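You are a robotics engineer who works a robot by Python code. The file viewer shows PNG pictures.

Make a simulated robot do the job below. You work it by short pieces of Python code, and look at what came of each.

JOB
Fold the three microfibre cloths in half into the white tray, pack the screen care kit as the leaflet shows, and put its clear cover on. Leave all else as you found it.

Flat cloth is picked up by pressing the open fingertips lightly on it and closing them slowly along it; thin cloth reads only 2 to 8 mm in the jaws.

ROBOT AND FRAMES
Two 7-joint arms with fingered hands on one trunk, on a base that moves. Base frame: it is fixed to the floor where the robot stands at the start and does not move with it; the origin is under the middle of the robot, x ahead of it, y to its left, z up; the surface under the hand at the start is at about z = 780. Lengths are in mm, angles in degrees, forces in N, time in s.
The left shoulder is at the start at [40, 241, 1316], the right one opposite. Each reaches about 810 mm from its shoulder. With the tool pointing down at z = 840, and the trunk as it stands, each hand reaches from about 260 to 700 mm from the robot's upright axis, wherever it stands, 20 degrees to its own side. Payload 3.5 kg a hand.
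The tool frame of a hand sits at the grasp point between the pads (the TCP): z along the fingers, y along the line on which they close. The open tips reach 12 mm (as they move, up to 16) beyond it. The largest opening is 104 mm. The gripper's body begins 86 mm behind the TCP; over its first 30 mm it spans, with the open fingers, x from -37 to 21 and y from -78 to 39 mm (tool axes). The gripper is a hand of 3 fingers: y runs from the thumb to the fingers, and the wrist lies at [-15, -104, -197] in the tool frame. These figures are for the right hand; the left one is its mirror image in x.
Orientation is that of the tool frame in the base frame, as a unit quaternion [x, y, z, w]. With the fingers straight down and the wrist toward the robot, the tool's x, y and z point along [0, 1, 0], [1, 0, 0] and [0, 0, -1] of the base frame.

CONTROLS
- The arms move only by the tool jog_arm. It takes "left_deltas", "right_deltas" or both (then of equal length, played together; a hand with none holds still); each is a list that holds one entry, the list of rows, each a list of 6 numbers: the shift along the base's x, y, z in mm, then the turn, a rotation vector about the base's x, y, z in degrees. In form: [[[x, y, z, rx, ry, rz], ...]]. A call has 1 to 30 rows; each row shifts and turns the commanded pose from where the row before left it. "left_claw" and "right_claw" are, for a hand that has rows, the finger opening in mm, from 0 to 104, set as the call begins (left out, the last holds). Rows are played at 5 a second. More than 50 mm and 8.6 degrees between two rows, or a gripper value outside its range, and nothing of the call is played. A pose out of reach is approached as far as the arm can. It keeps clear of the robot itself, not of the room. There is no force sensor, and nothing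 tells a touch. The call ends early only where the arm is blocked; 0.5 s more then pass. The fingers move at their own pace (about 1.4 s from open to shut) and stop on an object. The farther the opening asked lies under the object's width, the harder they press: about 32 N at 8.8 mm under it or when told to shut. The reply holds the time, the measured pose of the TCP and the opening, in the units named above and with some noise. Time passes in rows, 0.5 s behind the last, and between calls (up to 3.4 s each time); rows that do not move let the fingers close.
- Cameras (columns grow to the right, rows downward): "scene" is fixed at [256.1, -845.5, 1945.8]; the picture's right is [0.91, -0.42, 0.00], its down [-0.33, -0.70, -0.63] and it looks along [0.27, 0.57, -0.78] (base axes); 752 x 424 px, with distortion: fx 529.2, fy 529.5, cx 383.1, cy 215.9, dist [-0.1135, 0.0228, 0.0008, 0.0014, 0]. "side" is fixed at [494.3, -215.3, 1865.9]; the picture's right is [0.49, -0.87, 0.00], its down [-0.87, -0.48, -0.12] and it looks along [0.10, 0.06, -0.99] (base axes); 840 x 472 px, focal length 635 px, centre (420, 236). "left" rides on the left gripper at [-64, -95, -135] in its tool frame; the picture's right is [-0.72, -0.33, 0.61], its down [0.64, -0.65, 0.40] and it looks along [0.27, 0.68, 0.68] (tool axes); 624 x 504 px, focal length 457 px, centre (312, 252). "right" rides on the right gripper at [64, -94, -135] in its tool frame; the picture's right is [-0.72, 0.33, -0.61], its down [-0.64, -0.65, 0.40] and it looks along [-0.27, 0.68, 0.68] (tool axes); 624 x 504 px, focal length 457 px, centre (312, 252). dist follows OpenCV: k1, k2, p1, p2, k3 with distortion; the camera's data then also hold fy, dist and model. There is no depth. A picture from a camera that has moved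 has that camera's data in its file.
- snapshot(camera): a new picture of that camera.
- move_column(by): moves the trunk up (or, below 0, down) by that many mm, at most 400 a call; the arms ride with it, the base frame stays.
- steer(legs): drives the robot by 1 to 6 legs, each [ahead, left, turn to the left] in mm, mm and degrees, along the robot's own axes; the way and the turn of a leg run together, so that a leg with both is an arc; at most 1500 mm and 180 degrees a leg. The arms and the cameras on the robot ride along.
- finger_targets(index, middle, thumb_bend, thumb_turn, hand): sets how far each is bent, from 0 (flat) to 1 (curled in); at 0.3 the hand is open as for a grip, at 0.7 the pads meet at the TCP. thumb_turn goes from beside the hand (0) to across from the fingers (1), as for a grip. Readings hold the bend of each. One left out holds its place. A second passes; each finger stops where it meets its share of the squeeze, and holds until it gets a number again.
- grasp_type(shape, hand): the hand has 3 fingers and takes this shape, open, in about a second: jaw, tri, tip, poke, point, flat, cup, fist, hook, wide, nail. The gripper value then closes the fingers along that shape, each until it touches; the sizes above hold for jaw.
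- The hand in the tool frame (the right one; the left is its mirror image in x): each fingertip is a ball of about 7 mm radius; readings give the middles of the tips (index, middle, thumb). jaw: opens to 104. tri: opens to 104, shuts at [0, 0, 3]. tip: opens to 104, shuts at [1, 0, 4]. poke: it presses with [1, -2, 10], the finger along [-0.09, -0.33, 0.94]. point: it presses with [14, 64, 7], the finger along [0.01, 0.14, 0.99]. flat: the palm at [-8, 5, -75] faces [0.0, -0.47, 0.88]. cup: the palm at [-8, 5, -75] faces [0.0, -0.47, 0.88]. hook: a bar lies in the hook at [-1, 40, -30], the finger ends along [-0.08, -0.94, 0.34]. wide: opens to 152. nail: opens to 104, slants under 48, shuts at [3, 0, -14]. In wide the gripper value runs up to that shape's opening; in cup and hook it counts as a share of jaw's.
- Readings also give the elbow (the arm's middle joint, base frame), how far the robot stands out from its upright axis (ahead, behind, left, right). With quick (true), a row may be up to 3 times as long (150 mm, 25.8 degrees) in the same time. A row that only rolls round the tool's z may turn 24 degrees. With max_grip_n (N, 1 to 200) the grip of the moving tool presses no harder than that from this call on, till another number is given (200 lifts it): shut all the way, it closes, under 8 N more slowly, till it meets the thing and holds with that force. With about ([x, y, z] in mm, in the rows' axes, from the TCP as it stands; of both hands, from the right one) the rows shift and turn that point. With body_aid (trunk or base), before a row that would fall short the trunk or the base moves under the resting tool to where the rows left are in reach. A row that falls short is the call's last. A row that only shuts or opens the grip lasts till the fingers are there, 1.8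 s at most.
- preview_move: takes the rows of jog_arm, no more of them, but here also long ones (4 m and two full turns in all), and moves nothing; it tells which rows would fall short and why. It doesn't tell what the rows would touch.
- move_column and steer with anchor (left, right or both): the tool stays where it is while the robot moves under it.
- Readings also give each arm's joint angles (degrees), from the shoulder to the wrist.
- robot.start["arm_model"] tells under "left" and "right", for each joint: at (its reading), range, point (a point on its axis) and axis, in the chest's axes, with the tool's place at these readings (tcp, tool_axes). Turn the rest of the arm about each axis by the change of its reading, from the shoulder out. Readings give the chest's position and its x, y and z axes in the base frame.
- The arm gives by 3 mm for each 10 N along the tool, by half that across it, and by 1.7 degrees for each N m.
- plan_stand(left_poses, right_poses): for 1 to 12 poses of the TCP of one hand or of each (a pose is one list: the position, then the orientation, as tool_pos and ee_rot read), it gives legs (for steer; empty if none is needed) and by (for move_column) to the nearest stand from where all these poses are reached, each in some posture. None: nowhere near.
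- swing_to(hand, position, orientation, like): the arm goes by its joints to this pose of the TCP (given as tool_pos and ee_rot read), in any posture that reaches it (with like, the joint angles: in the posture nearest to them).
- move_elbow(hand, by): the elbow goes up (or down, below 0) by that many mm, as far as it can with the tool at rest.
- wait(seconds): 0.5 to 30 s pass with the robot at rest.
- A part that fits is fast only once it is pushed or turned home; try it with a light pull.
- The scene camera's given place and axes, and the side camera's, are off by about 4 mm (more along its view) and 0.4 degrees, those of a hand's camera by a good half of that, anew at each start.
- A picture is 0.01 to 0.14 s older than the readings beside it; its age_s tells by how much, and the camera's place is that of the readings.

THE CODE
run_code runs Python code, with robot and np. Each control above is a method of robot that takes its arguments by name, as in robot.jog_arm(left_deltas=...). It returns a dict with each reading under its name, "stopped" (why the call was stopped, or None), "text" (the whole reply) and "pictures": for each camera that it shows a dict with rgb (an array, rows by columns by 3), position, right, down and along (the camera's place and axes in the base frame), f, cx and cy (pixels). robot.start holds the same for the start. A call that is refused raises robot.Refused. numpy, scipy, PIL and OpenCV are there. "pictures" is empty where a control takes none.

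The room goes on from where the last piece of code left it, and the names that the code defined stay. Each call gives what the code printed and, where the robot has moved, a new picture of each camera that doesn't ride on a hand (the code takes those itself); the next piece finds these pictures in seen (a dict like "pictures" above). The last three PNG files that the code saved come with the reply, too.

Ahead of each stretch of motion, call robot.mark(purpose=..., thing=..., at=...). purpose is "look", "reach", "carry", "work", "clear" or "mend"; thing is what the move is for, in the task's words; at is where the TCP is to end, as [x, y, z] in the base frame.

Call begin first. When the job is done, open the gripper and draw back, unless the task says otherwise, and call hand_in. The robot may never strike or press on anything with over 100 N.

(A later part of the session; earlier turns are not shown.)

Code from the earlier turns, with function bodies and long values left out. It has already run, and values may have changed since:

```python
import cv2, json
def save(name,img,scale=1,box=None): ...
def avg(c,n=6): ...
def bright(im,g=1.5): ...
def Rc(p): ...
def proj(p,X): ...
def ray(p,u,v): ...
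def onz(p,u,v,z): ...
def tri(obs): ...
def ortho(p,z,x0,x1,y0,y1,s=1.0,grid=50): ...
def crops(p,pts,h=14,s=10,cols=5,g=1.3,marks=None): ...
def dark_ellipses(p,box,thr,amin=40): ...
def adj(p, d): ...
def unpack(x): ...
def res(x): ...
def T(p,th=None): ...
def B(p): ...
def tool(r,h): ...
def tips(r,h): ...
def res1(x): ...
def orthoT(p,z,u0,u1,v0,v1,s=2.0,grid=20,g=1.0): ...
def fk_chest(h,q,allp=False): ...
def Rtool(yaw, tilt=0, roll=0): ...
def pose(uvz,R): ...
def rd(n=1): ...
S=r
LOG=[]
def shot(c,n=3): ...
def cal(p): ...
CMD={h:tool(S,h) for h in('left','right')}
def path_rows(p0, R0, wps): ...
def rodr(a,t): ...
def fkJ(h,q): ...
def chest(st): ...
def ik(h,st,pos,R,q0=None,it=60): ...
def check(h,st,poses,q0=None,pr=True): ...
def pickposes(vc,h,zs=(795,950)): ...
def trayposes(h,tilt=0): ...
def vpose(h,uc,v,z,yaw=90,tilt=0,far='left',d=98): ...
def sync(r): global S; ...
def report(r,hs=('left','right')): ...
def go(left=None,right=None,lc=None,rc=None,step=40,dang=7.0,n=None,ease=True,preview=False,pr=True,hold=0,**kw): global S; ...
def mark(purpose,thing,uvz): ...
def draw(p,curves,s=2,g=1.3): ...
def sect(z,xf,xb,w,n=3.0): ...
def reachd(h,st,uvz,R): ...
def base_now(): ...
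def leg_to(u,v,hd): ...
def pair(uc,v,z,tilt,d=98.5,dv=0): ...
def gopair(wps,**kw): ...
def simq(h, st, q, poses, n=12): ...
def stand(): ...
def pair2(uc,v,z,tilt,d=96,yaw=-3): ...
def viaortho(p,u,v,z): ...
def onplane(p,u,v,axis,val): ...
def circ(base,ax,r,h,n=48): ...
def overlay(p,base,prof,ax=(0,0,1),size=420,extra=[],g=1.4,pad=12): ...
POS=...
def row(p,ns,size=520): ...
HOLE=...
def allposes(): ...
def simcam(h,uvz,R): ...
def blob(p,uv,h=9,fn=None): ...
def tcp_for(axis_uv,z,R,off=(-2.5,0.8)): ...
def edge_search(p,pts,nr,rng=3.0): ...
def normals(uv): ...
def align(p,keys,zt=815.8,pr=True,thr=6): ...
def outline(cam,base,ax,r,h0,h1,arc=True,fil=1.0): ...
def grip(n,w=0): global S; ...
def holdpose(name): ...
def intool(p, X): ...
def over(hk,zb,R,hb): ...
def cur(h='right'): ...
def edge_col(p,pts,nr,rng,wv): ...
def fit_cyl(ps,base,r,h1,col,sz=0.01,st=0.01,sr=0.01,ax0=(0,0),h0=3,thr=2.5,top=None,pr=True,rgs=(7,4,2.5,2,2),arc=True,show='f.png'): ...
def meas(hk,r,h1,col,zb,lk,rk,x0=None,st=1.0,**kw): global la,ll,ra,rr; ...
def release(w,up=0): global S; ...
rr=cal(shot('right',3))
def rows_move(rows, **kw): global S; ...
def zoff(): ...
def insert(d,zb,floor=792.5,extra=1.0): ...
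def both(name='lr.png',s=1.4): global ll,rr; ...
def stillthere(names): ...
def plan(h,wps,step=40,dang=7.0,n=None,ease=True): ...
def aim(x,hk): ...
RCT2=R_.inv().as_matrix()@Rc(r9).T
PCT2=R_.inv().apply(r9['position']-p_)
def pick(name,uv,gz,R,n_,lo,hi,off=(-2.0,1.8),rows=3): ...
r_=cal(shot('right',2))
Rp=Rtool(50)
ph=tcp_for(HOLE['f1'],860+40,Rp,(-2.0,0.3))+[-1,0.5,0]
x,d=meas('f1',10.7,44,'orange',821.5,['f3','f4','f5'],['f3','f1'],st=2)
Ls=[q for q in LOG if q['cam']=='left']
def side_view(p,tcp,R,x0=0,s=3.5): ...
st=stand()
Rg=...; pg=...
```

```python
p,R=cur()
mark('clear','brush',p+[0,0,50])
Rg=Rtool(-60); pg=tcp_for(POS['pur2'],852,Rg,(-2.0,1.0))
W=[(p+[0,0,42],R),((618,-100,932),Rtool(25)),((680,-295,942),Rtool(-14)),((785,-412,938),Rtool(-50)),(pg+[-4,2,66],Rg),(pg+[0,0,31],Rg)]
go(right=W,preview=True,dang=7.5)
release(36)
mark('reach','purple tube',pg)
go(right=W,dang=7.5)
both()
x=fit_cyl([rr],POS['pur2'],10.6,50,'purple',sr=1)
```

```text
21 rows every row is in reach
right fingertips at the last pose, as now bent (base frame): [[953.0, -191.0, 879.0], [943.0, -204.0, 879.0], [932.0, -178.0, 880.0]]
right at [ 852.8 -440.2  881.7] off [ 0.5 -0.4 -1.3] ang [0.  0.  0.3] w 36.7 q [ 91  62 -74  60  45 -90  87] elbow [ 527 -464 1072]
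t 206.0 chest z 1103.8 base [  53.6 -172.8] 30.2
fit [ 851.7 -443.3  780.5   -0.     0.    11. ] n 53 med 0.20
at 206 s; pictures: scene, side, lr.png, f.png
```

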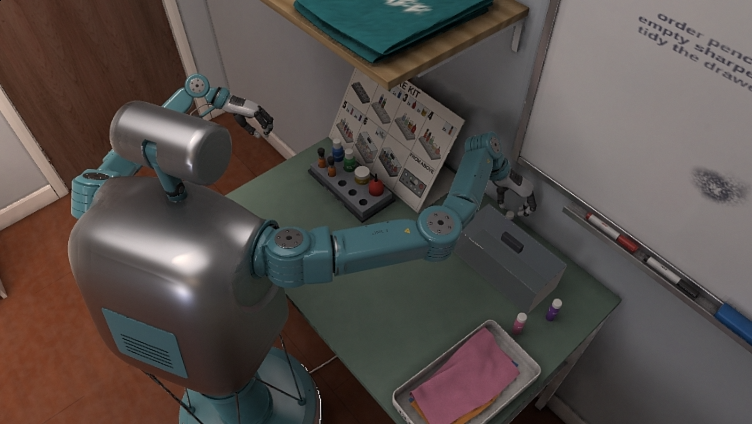

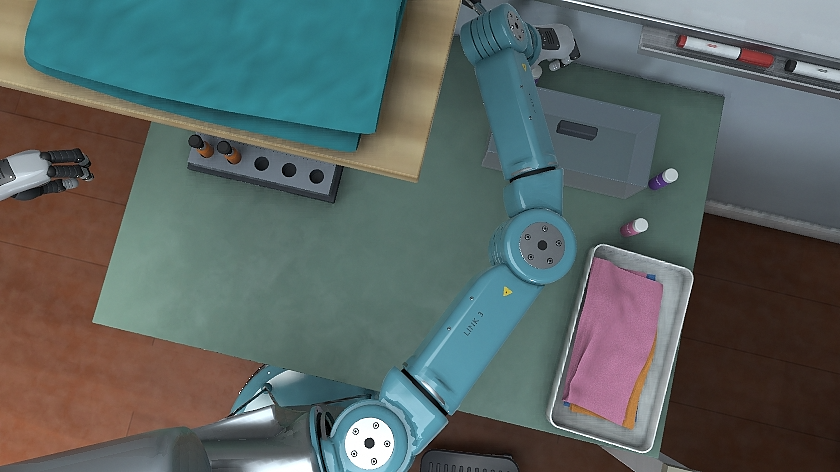

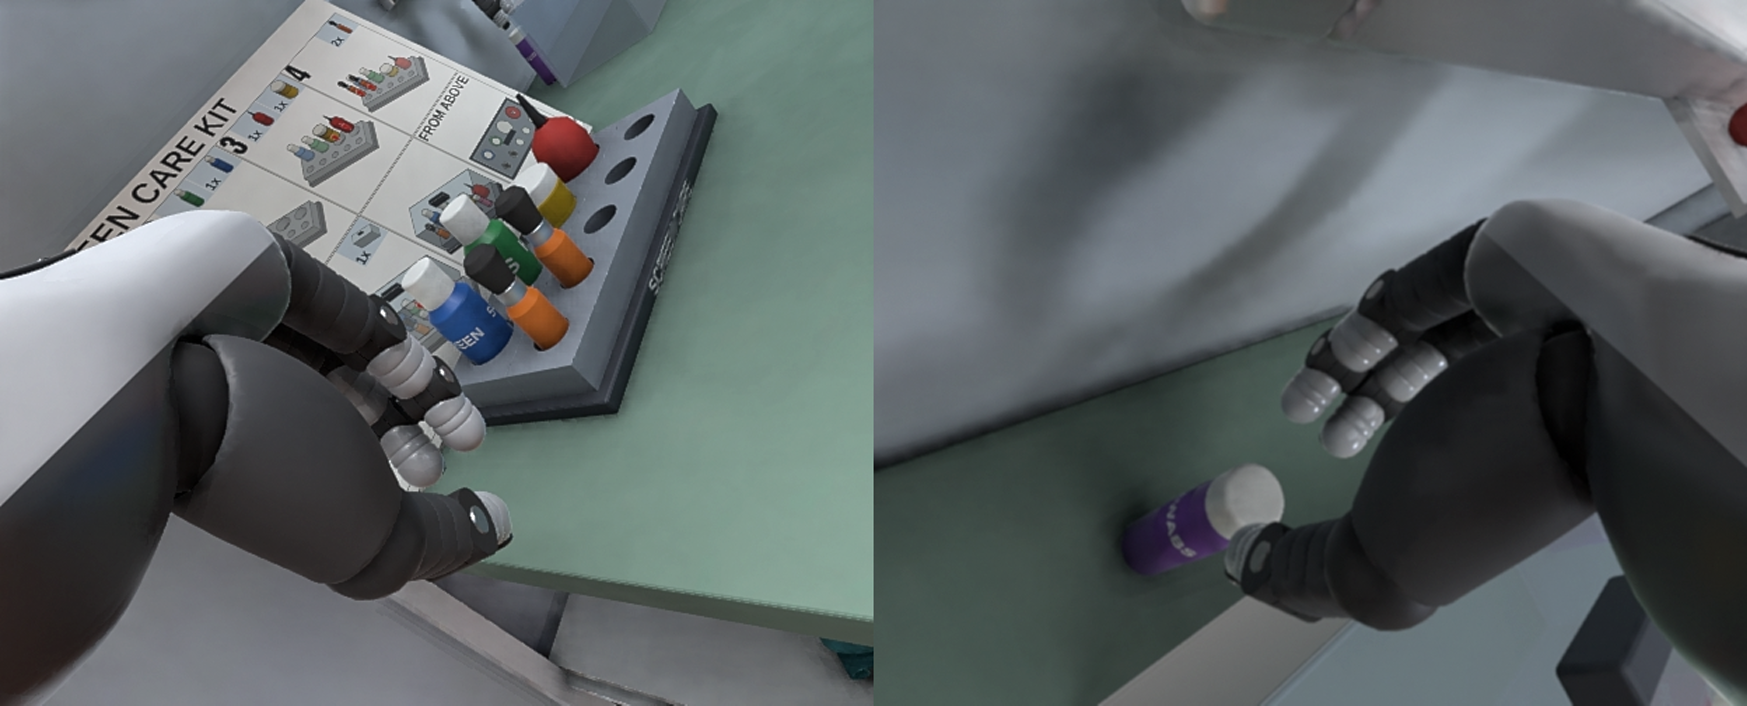

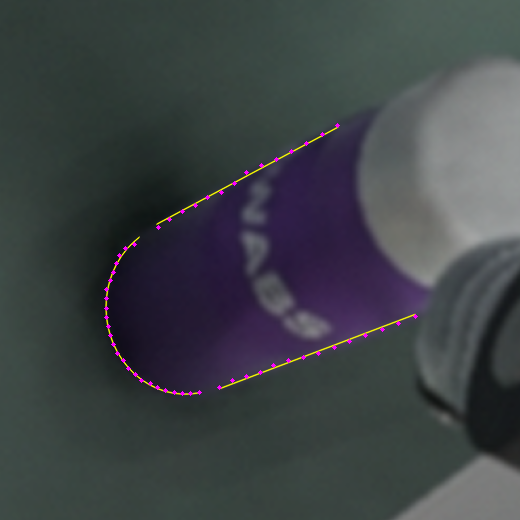

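```python
for hk,yw in(('f3',-5),('f3',0),('f4',0),('f5',-30),('f5',-20)):
    R=Rtool(yw); o=simq('right',st,S['right_joint angles'],[((760,-390,975),Rtool(-35)),((660,-260,950),Rtool(-15)),((*HOLE[hk][:2],895),R),((*HOLE[hk][:2],863),R)])[-2:]
    print(hk,yw,np.round(o[0][0]),np.round(o[1][0]),np.round(o[1][1]))
pg=pick('pur2',x,852,Rg,12,5,22)
r_=cal(shot('right',2)); xg=fit_cyl([r_],x[:3],10.8,44,'purple',st=3,show='g.png')
Rp=Rtool(-3); ph=tcp_for(HOLE['f3'],851+41,Rp,(-2.0,0.0))+[-1,0.5,0]
mark('carry','purple tube',ph-[0,0,28])
go(right=[(pg+[0,0,28],Rg),(pg+[-9,3,75],Rg),(pg+[-20,10,122],Rtool(-58)),((755,-385,975),Rtool(-38)),((645,-240,945),Rtool(-14)),(ph+[0,-45,26],Rp),(ph,Rp)],step=40)
x,d=meas('f3',10.7,50,'purple',821.5,['f4','f5'],['f4','f5','f3'],st=2)
```

```text
f3 -5 [  92.   30.  -79.  109.   47. -110.  103.] [  89.   30.  -82.  108.   44. -107.  105.] [ 550. -310. 1041.]
f3 0 [  92.   32.  -79.  110.   47. -107.   99.] [  89.   32.  -82.  110.   44. -104.  101.] [ 551. -319. 1042.]
f4 0 [  91.   41.  -78.  119.   48. -107.   99.] [  87.   41.  -81.  119.   44. -104.  100.] [ 550. -367. 1042.]
f5 -30 [  98.   41.  -87.  117.   60. -115.  129.] [  95.   41.  -90.  116.   56. -114.  130.] [ 554. -362. 1071.]
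f5 -20 [  92.   43.  -80.  121.   53. -115.  117.] [  89.   44.  -83.  120.   49. -113.  118.] [ 549. -379. 1049.]
right at [ 852.9 -442.2  851.1] off [ 0.7 -1.8 -0.9] ang [-0.1 -0.   0.3] w 36.7 q [ 87  61 -74  60  45 -87  89] elbow [ 527 -465 1061]
t 206.9 chest z 1103.8 base [  53.6 -172.8] 30.2
grip 19.3 [[5.9, 13.2, 4.2], [-11.2, 15.6, 4.3], [0.1, -20.2, 2.7]] None
fit [ 851.6 -443.1  780.5   -0.7    0.8   10.8] n 47 med 0.24
right at [603.4 -28.7 890.7] off [ 1.4 -1.3 -1.3] ang [ 0.1  0.2 -0.1] w 14.3 q [ 102   32  -90  111   54 -102  108] elbow [ 562 -313 1092]
t 212.5 chest z 1103.4 base [  53.6 -172.8] 30.2
fit [602.4 -28.5 820.6  -0.6  -0.8  10.9] n 103 med 0.20
offset [-0.5  1.4]
at 212 s; pictures: scene, side, g.png, f.png
```

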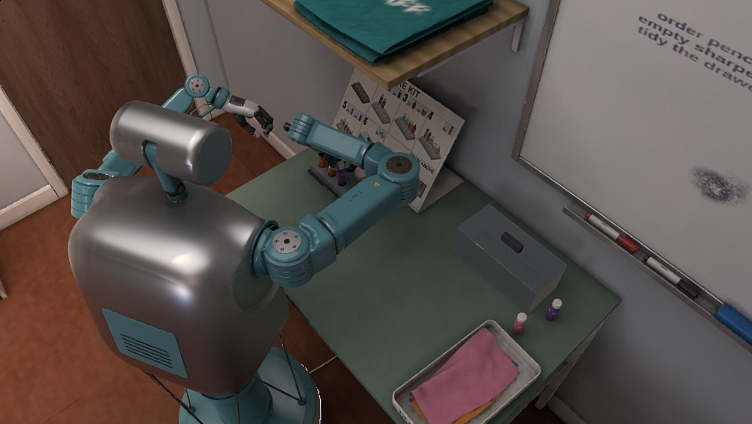

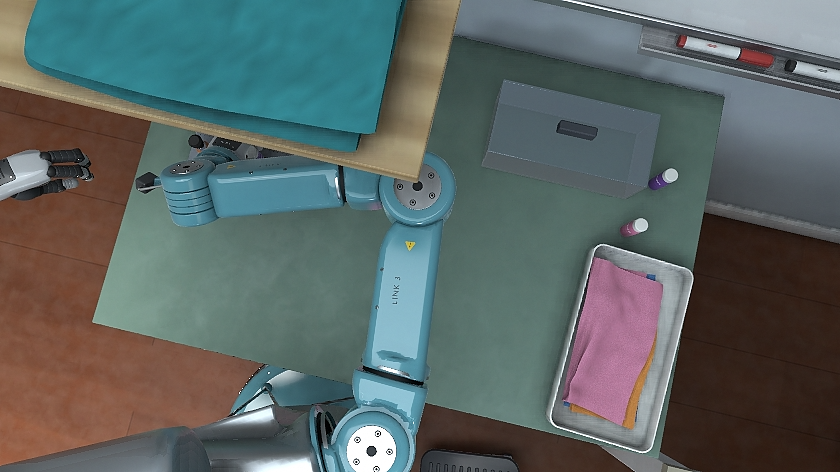

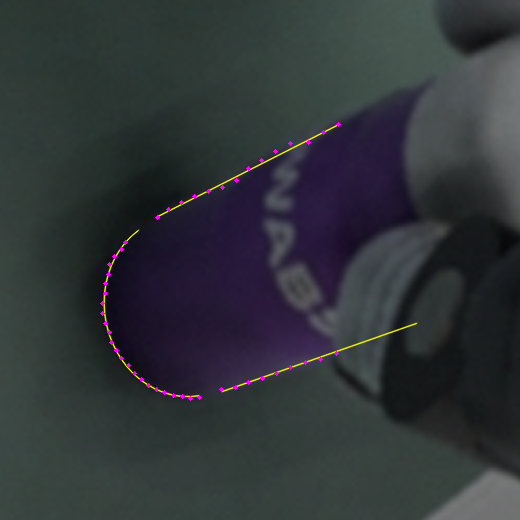

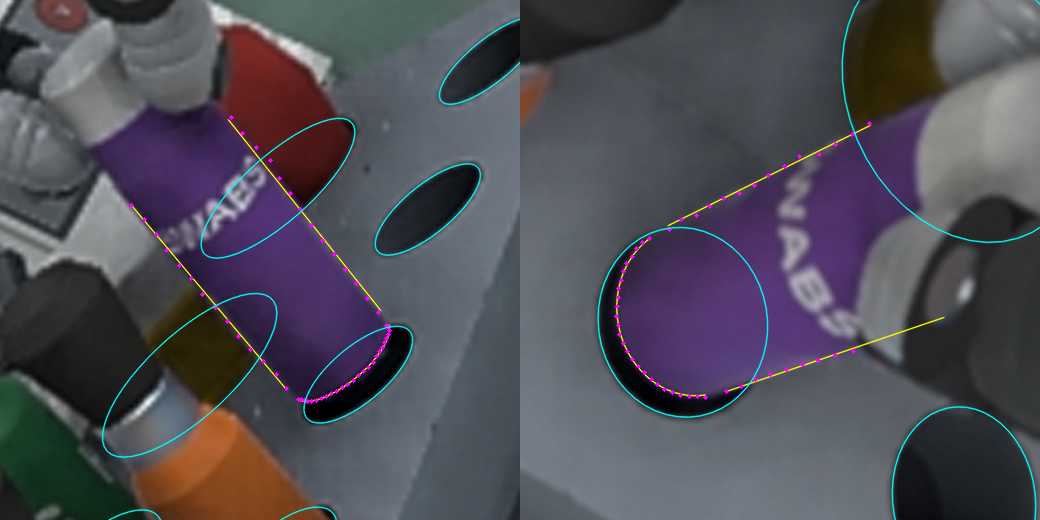

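```python
def grip(n,w=0):
    global S
    r=robot.jog_arm(right_deltas=[[[0.]*6]*2],right_claw=w,max_grip_n=n); S=r; print('grip',r['right_width'],r['right_fingertips'],r['stopped']); return r
insert(aim(x,'f3'),x[2]); both()
stillthere(['pur1','pink'])
```

```text
right at [603.2 -29.7 880.7] off [ 0.6 -1.  -1. ] ang [ 0.1  0.2 -0.1] w 14.3 q [ 100   32  -91  111   52 -102  108] elbow [ 559 -311 1084]
t 213.5 chest z 1103.4 base [  53.6 -172.8] 30.2
right at [603.  -29.5 863.5] off [ 0.4 -0.8  0.6] ang [ 0.2  0.1 -0.1] w 14.3 q [  98   32  -92  110   50 -100  109] elbow [ 559 -312 1077]
t 214.4 chest z 1103.5 base [  53.6 -172.8] 30.2
give 1.9456271982789985
at 214 s; pictures: scene, side, lr.png, st.png
```

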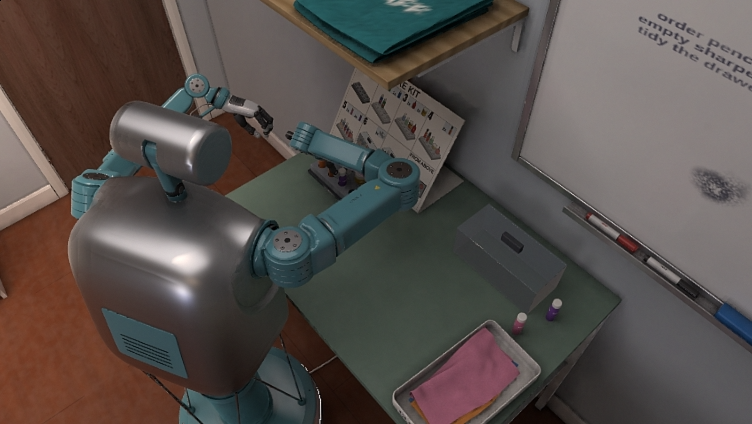

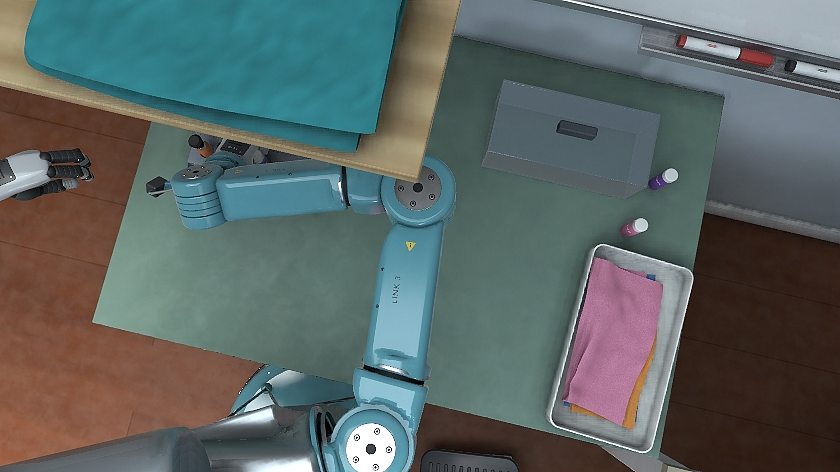

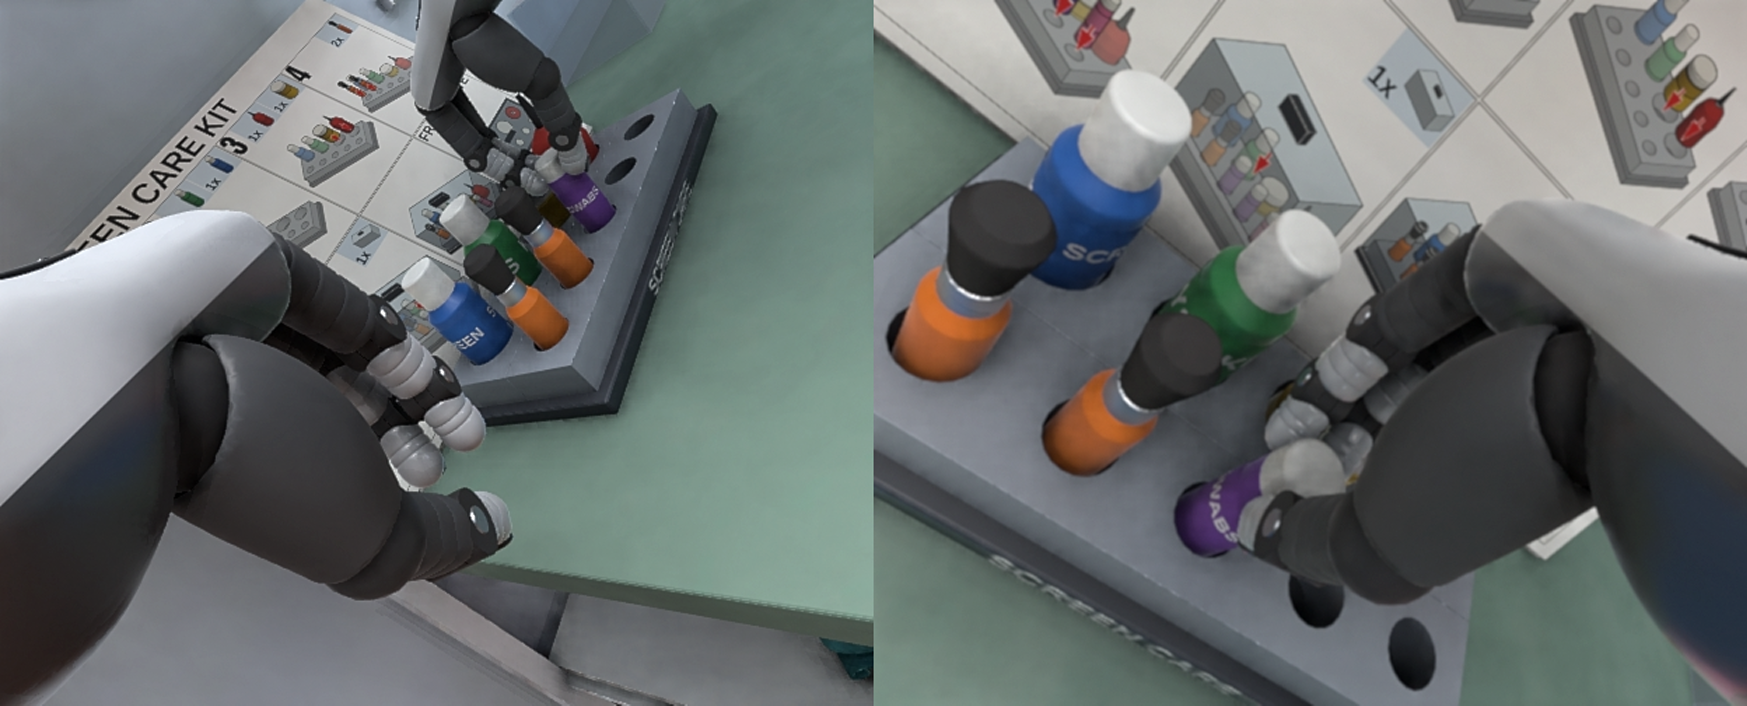

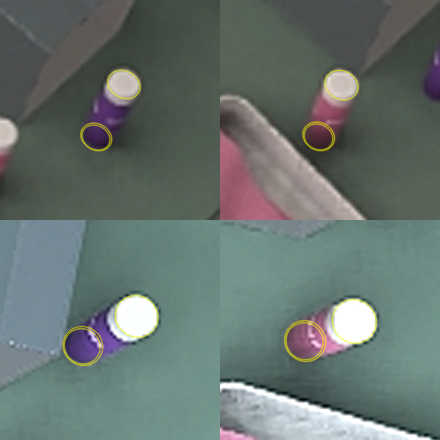

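```python
p,R=cur()
mark('clear','purple tube',p+[0,0,50])
Rg=Rtool(-5); pg=tcp_for(POS['pur1'],852,Rg,(-2.0,1.0))
W=[(p+[0,0,44],R),((645,-240,928),R),((685,-520,932),Rg),(pg+[-3,10,64],Rg),(pg+[0,0,31],Rg)]
go(right=W,preview=True,step=42)
release(35)
mark('reach','purple tube',pg)
go(right=W,step=42)
both()
x=fit_cyl([rr],POS['pur1'],10.8,50,'purple',sr=1)
```

```text
22 rows every row is in reach
right fingertips at the last pose, as now bent (base frame): [[903.0, -455.0, 878.0], [908.0, -472.0, 878.0], [876.0, -467.0, 879.0]]
right at [ 729.6 -693.4  881. ] off [ 0.3 -2.4 -2. ] ang [0.5 0.2 0.1] w 34.5 q [109 106 -97  64  95 -52  -9] elbow [ 362 -615 1086]
t 220.6 chest z 1100.7 base [  53.6 -172.8] 30.2
fit [ 731.  -693.5  780.5    0.     0.    10.9] n 54 med 0.14
at 221 s; pictures: scene, side, lr.png, f.png
```

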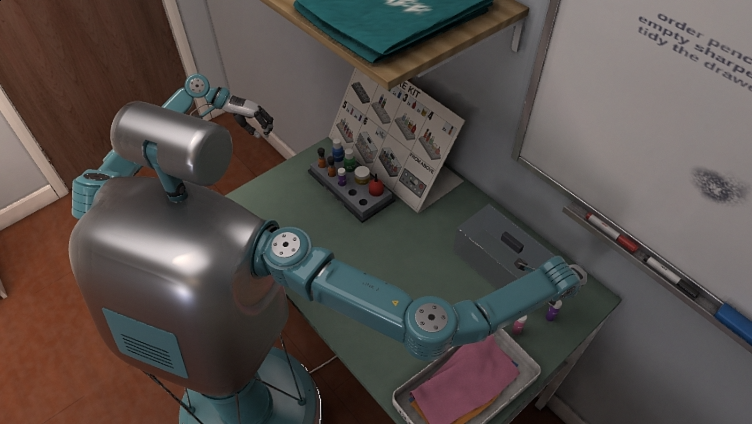

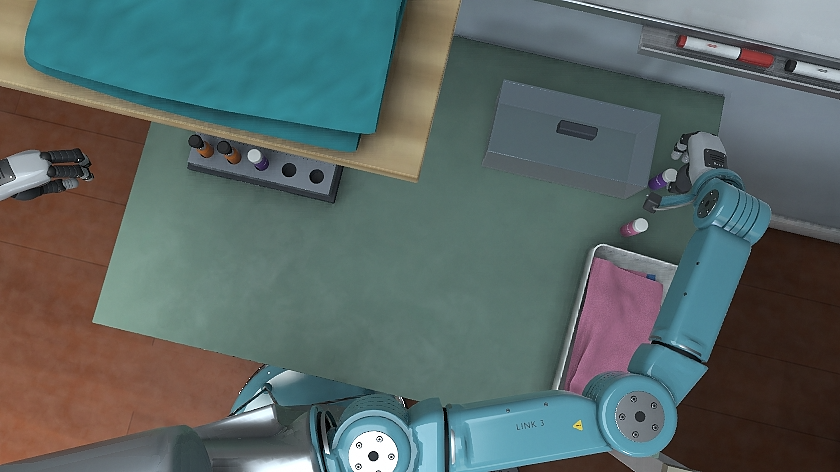

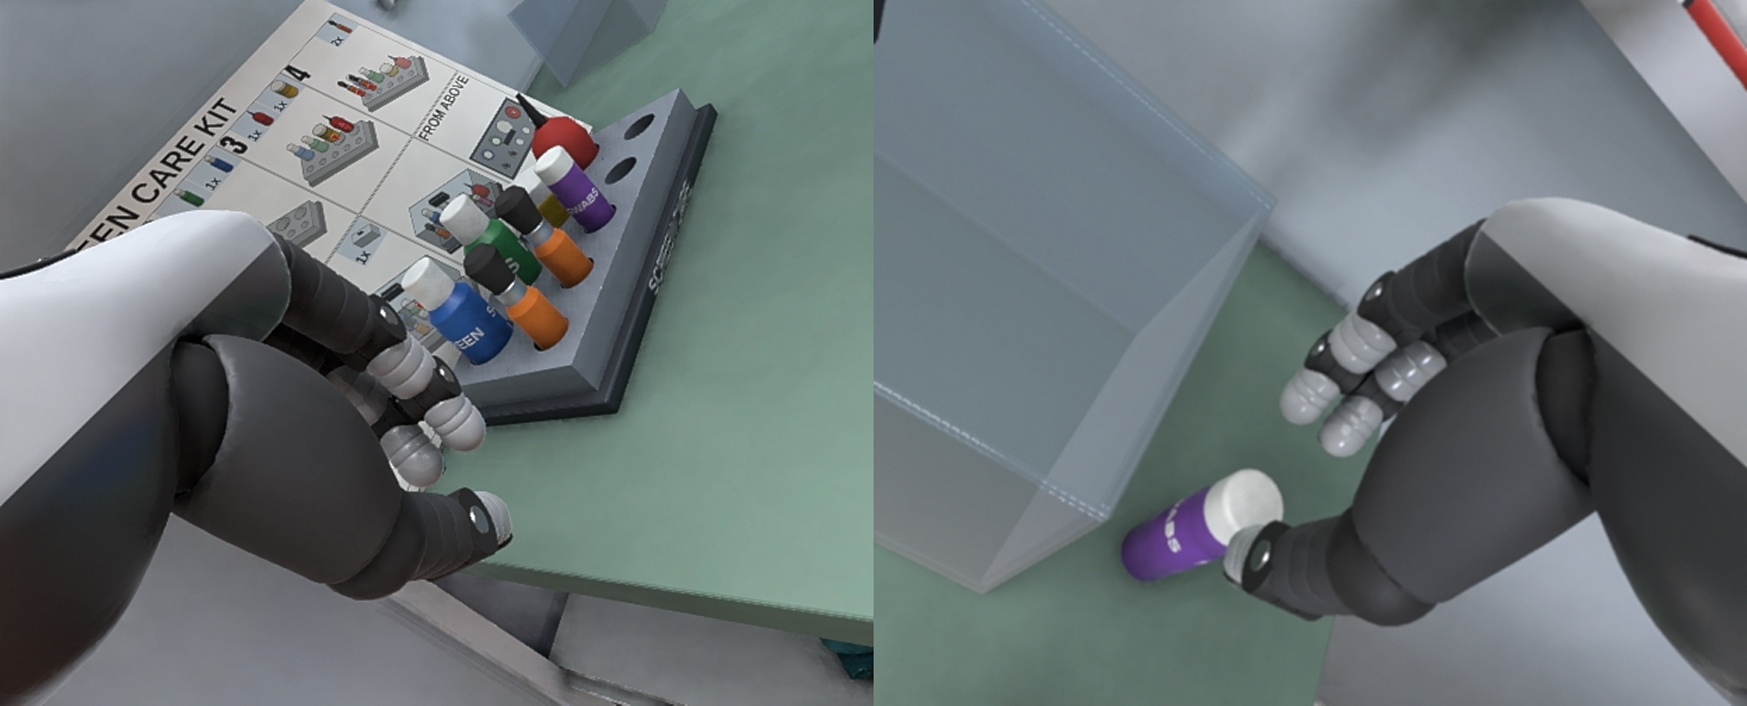

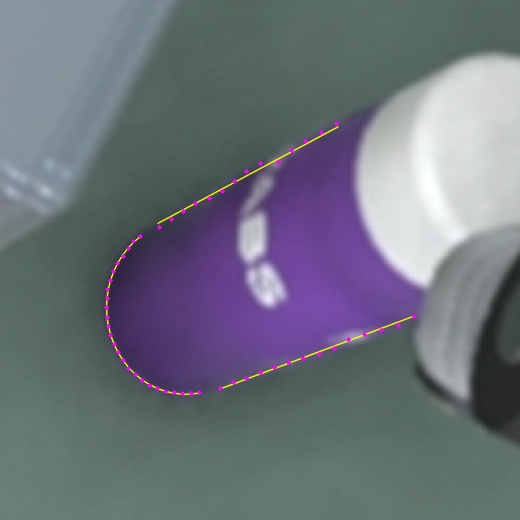

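```python
COV=[rr]
pg=pick('pur1',x,853,Rg,12,5,22)
r_=cal(shot('right',2)); COV.append(r_); xg=fit_cyl([r_],x[:3],10.8,44,'purple',st=3,show='g.png')
Rp=Rtool(5); ph=tcp_for(HOLE['f4'],852+41,Rp,(-2.0,0.0))+[-1,0.5,0]
mark('carry','purple tube',ph-[0,0,28])
go(right=[(pg+[0,0,45],Rg),(pg+[-12,4,116],Rg),((672,-590,978),Rg),((648,-330,950),Rtool(0)),(ph+[0,-45,26],Rp),(ph,Rp)],step=42)
x,d=meas('f4',10.8,50,'purple',821.5,['f5','f4'],['f5','f4'],st=2)
```

```text
right at [ 730.2 -689.2  851.1] off [ 1.1  0.3 -1.9] ang [0.5 0.2 0.1] w 34.5 q [ 109  106 -103   64   98  -46   -9] elbow [ 359 -613 1085]
t 221.6 chest z 1100.7 base [  53.6 -172.8] 30.2
grip 15.6 [[6.1, 9.6, 3.1], [-10.3, 16.3, 4.0], [1.3, -14.0, 2.2]] None
fit [ 731.  -695.2  780.5   -0.9    0.1   10.8] n 51 med 0.18
right at [601.  -74.2 891.8] off [-0.7  1.  -1.2] ang [-0.1  0.2 -0.1] w 13.2 q [100  44 -88 122  52 -98 100] elbow [ 556 -373 1087]
t 227.7 chest z 1101.2 base [  53.6 -172.8] 30.2
fit [602.6 -80.2 822.3   0.6  -1.   10.6] n 103 med 0.25
offset [-0.3 -2.5]
at 228 s; pictures: scene, side, g.png, f.png
```

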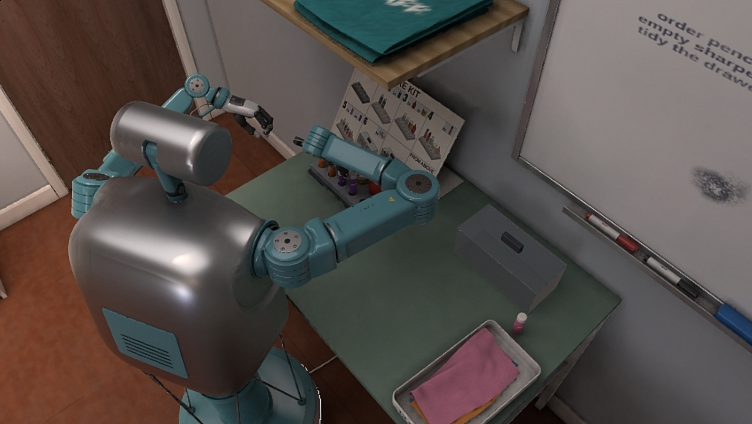

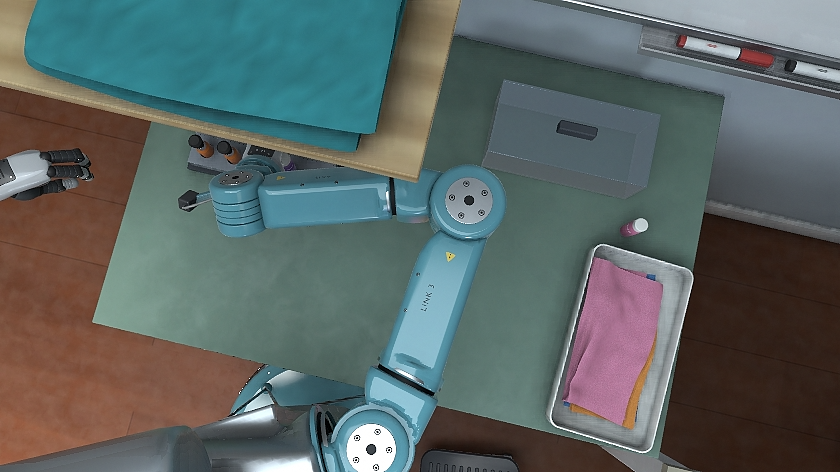

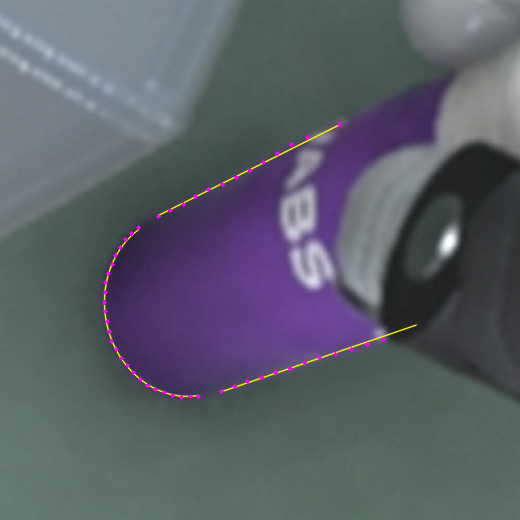

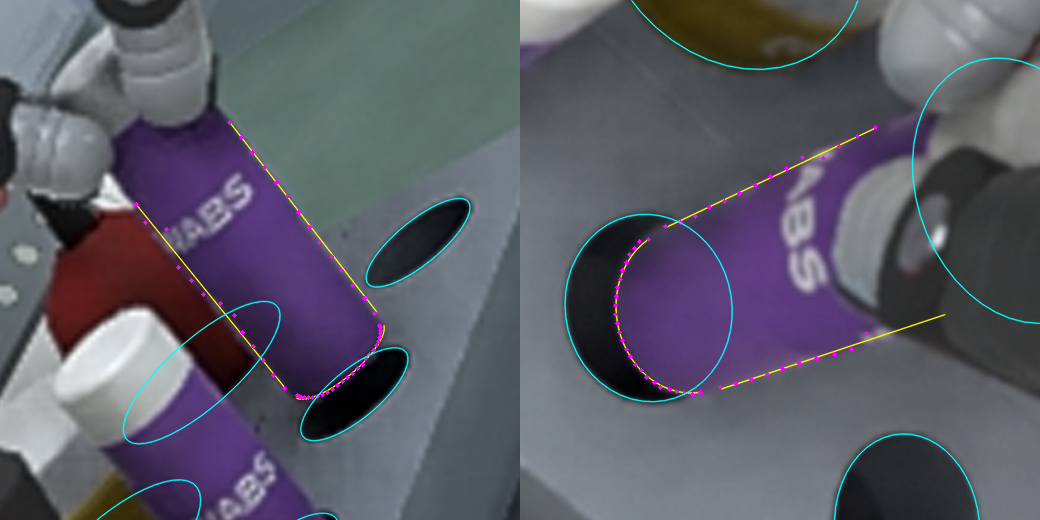

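```python
insert(aim(x,'f4'),x[2]); both()
stillthere(['pink'])
for yw in(-25,-20,-15,40,45):
    R=Rtool(yw); o=simq('right',st,S['right_joint angles'],[((650,-330,950),Rtool(yw)),((*HOLE['f5'][:2],895),R),((*HOLE['f5'][:2],863),R)])[-2:]
    print(yw,np.round(o[0][0]),np.round(o[1][0]),np.round(o[1][1]),'%.0f'%reachd('right',st,(*POS['pink'][:2],852),R))
```

```text
right at [602.7 -72.2 879.4] off [ 0.8  0.3 -1.6] ang [-0.1  0.2 -0.1] w 13.2 q [ 98  44 -89 121  50 -98 100] elbow [ 558 -370 1078]
t 228.6 chest z 1101.2 base [  53.6 -172.8] 30.2
right at [603.4 -72.9 863.8] off [ 1.4 -0.4  1.6] ang [ 0.   0.2 -0.1] w 13.1 q [ 96  44 -90 121  48 -96 101] elbow [ 560 -370 1070]
t 229.3 chest z 1101.8 base [  53.6 -172.8] 30.2
give 2.80477877101805
-25 [  98.   42.  -87.  119.   58. -115.  125.] [  95.   42.  -90.  118.   54. -112.  126.] [ 553. -370. 1070.] 404
-20 [  98.   44.  -87.  121.   57. -112.  120.] [  95.   44.  -90.  120.   53. -110.  122.] [ 552. -379. 1071.] 409
-15 [  99.   46.  -88.  123.   55. -110.  116.] [  95.   46.  -90.  122.   51. -107.  117.] [ 551. -388. 1072.] 415
40 [ 99.  65. -88. 128.  58. -69.  59.] [ 95.  65. -90. 127.  52. -66.  61.] [ 517. -483. 1080.] 516
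45 [ 99.  66. -88. 127.  60. -65.  52.] [ 95.  66. -90. 126.  55. -62.  54.] [ 514. -488. 1081.] 526
at 229 s; pictures: scene, side, lr.png, st.png
```

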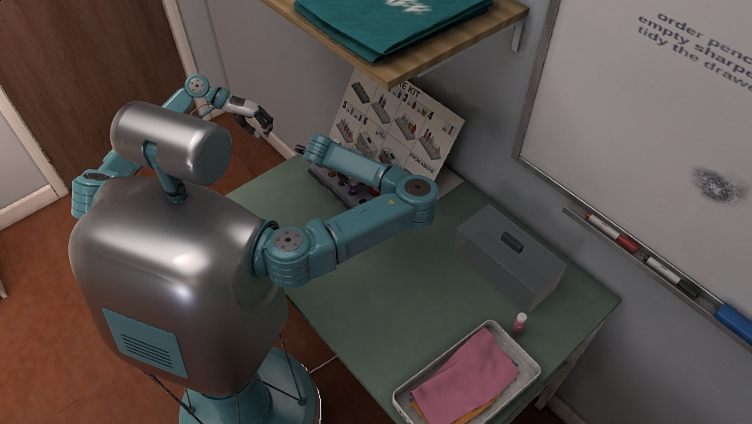

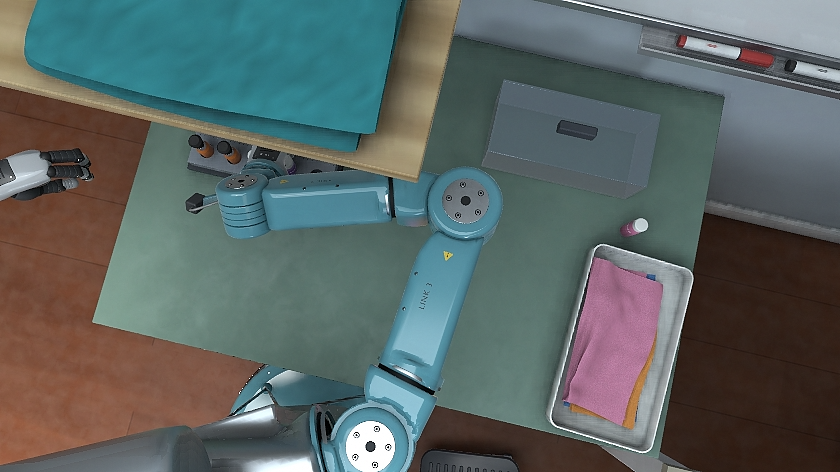

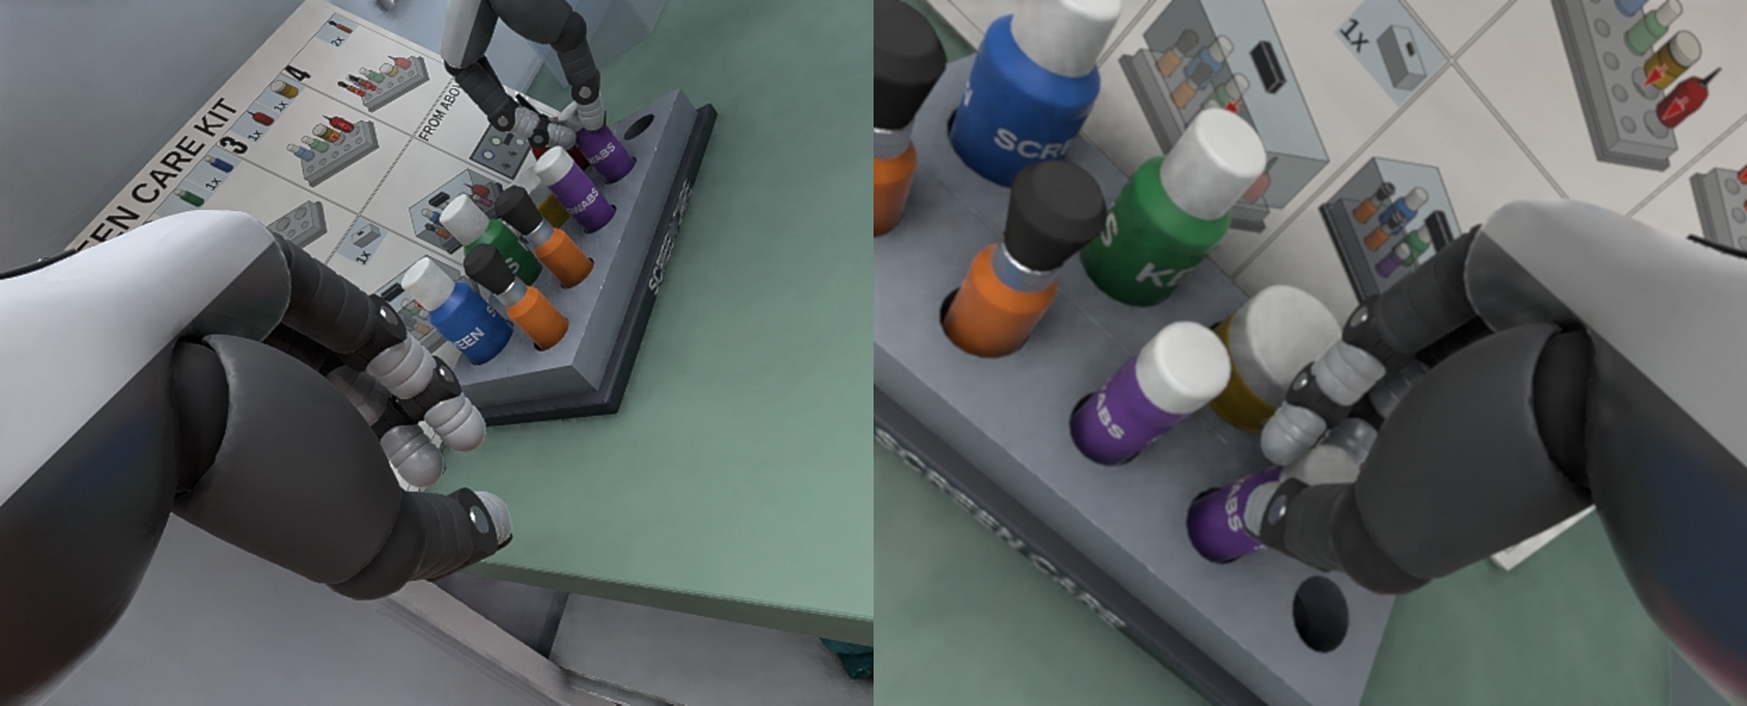

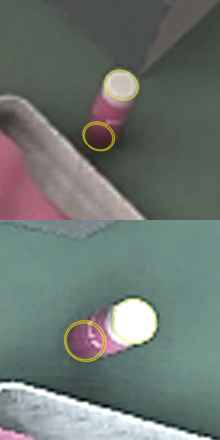

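```python
p,R=cur()
mark('clear','purple tube',p+[0,0,50])
Rg=Rtool(-26); pg=tcp_for(POS['pink'],852,Rg,(-2.0,1.0))
W=[(p+[0,0,44],R),((636,-270,926),Rtool(-5)),((640,-500,926),Rtool(-18)),(pg+[0,18,58],Rg),(pg+[0,0,31],Rg)]
go(right=W,preview=True,step=42)
release(35)
mark('reach','pink tube',pg)
go(right=W,step=42)
both(); COV.append(rr)
x=fit_cyl([rr],POS['pink'],10.8,50,'pink',sr=1)
```

```text
19 rows every row is in reach
right fingertips at the last pose, as now bent (base frame): [[805.0, -453.0, 880.0], [810.0, -472.0, 878.0], [784.0, -455.0, 880.0]]
right at [ 639.8 -657.1  880.5] off [ 1.3  1.5 -2.5] ang [ 0.3  0.1 -0.1] w 34.4 q [104 125 -94 102  66 -57  41] elbow [ 259 -632 1096]
t 234.9 chest z 1103.3 base [  53.6 -172.8] 30.2
fit [ 638.8 -663.1  780.5    0.     0.    11. ] n 53 med 0.15
at 235 s; pictures: scene, side, lr.png, f.png
```

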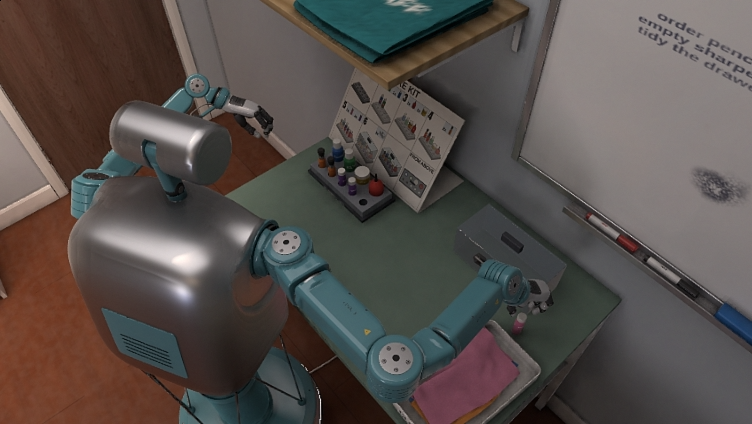

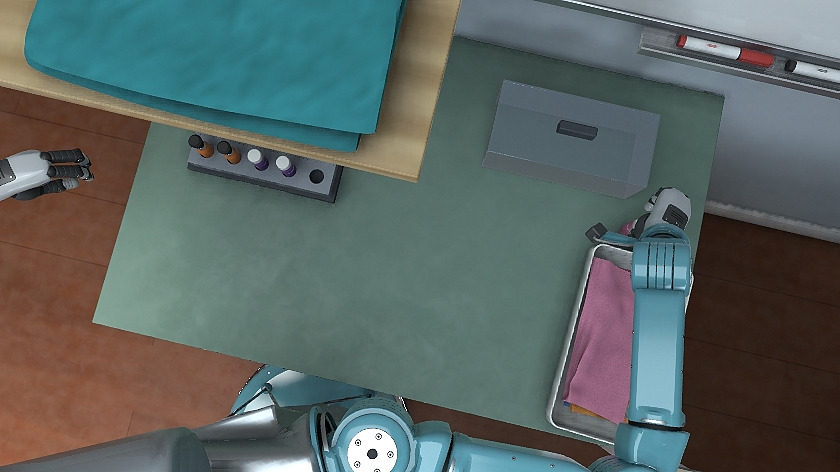

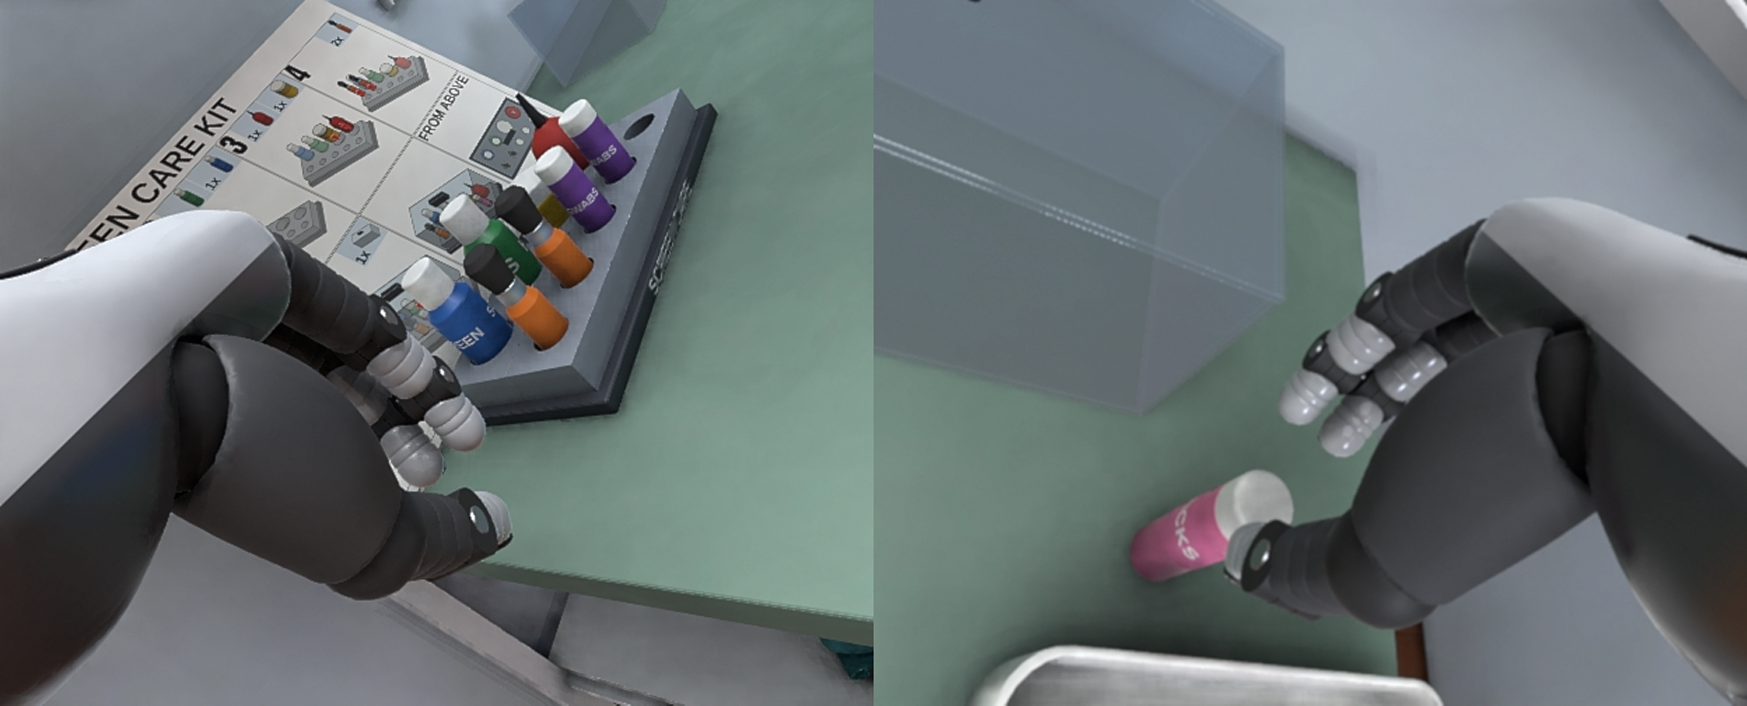

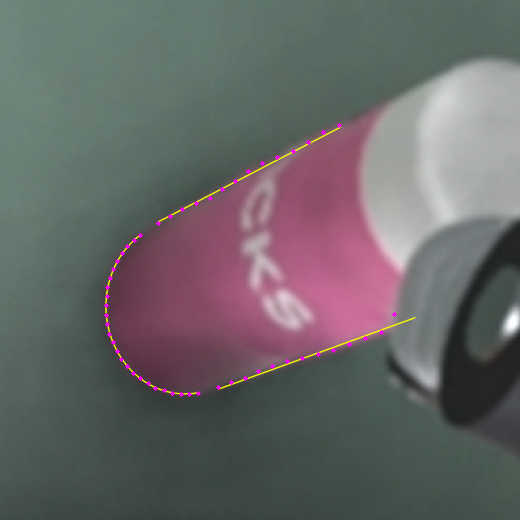

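```python
pg=pick('pink',x,854,Rg,12,5,22)
r_=cal(shot('right',2)); COV.append(r_); xg=fit_cyl([r_],x[:3],10.8,44,'pink',st=3,show='g.png')
Rp=Rtool(-19); ph=tcp_for(HOLE['f5'],852+41,Rp,(-2.5,0.0))+[0,0.5,0]
mark('carry','pink tube',ph-[0,0,28])
go(right=[(pg+[0,0,40],Rg),(pg+[0,50,68],Rg),((642,-380,925),Rtool(-22)),(ph+[4,-45,24],Rp),(ph,Rp)],step=40)
x,d=meas('f5',10.8,50,'pink',821.5,['f5'],['f5'],st=2)
```

```text
right at [ 637.1 -662.4  852.3] off [ 0.1 -0.7 -1.7] ang [ 0.3  0.1 -0.1] w 34.4 q [ 106  125 -100  101   63  -53   42] elbow [ 259 -633 1090]
t 235.9 chest z 1103.8 base [  53.6 -172.8] 30.2
grip 15.8 [[6.5, 11.8, 4.6], [-11.3, 11.0, 4.4], [0.3, -19.3, 3.1]] None
fit [ 638.5 -663.1  780.5    0.     0.6   10.8] n 50 med 0.16
right at [ 603.4 -122.4  892. ] off [-0.3  0.3 -1. ] ang [0.2 0.2 0.1] w 15.1 q [ 112   44 -102  122   62 -104  125] elbow [ 556 -376 1127]
t 241.4 chest z 1101.8 base [  53.5 -172.9] 30.2
fit [ 604.2 -124.2  819.9   -0.4    1.1   11. ] n 102 med 0.16
offset [1.3 1.3]
at 241 s; pictures: scene, side, g.png, f.png
```

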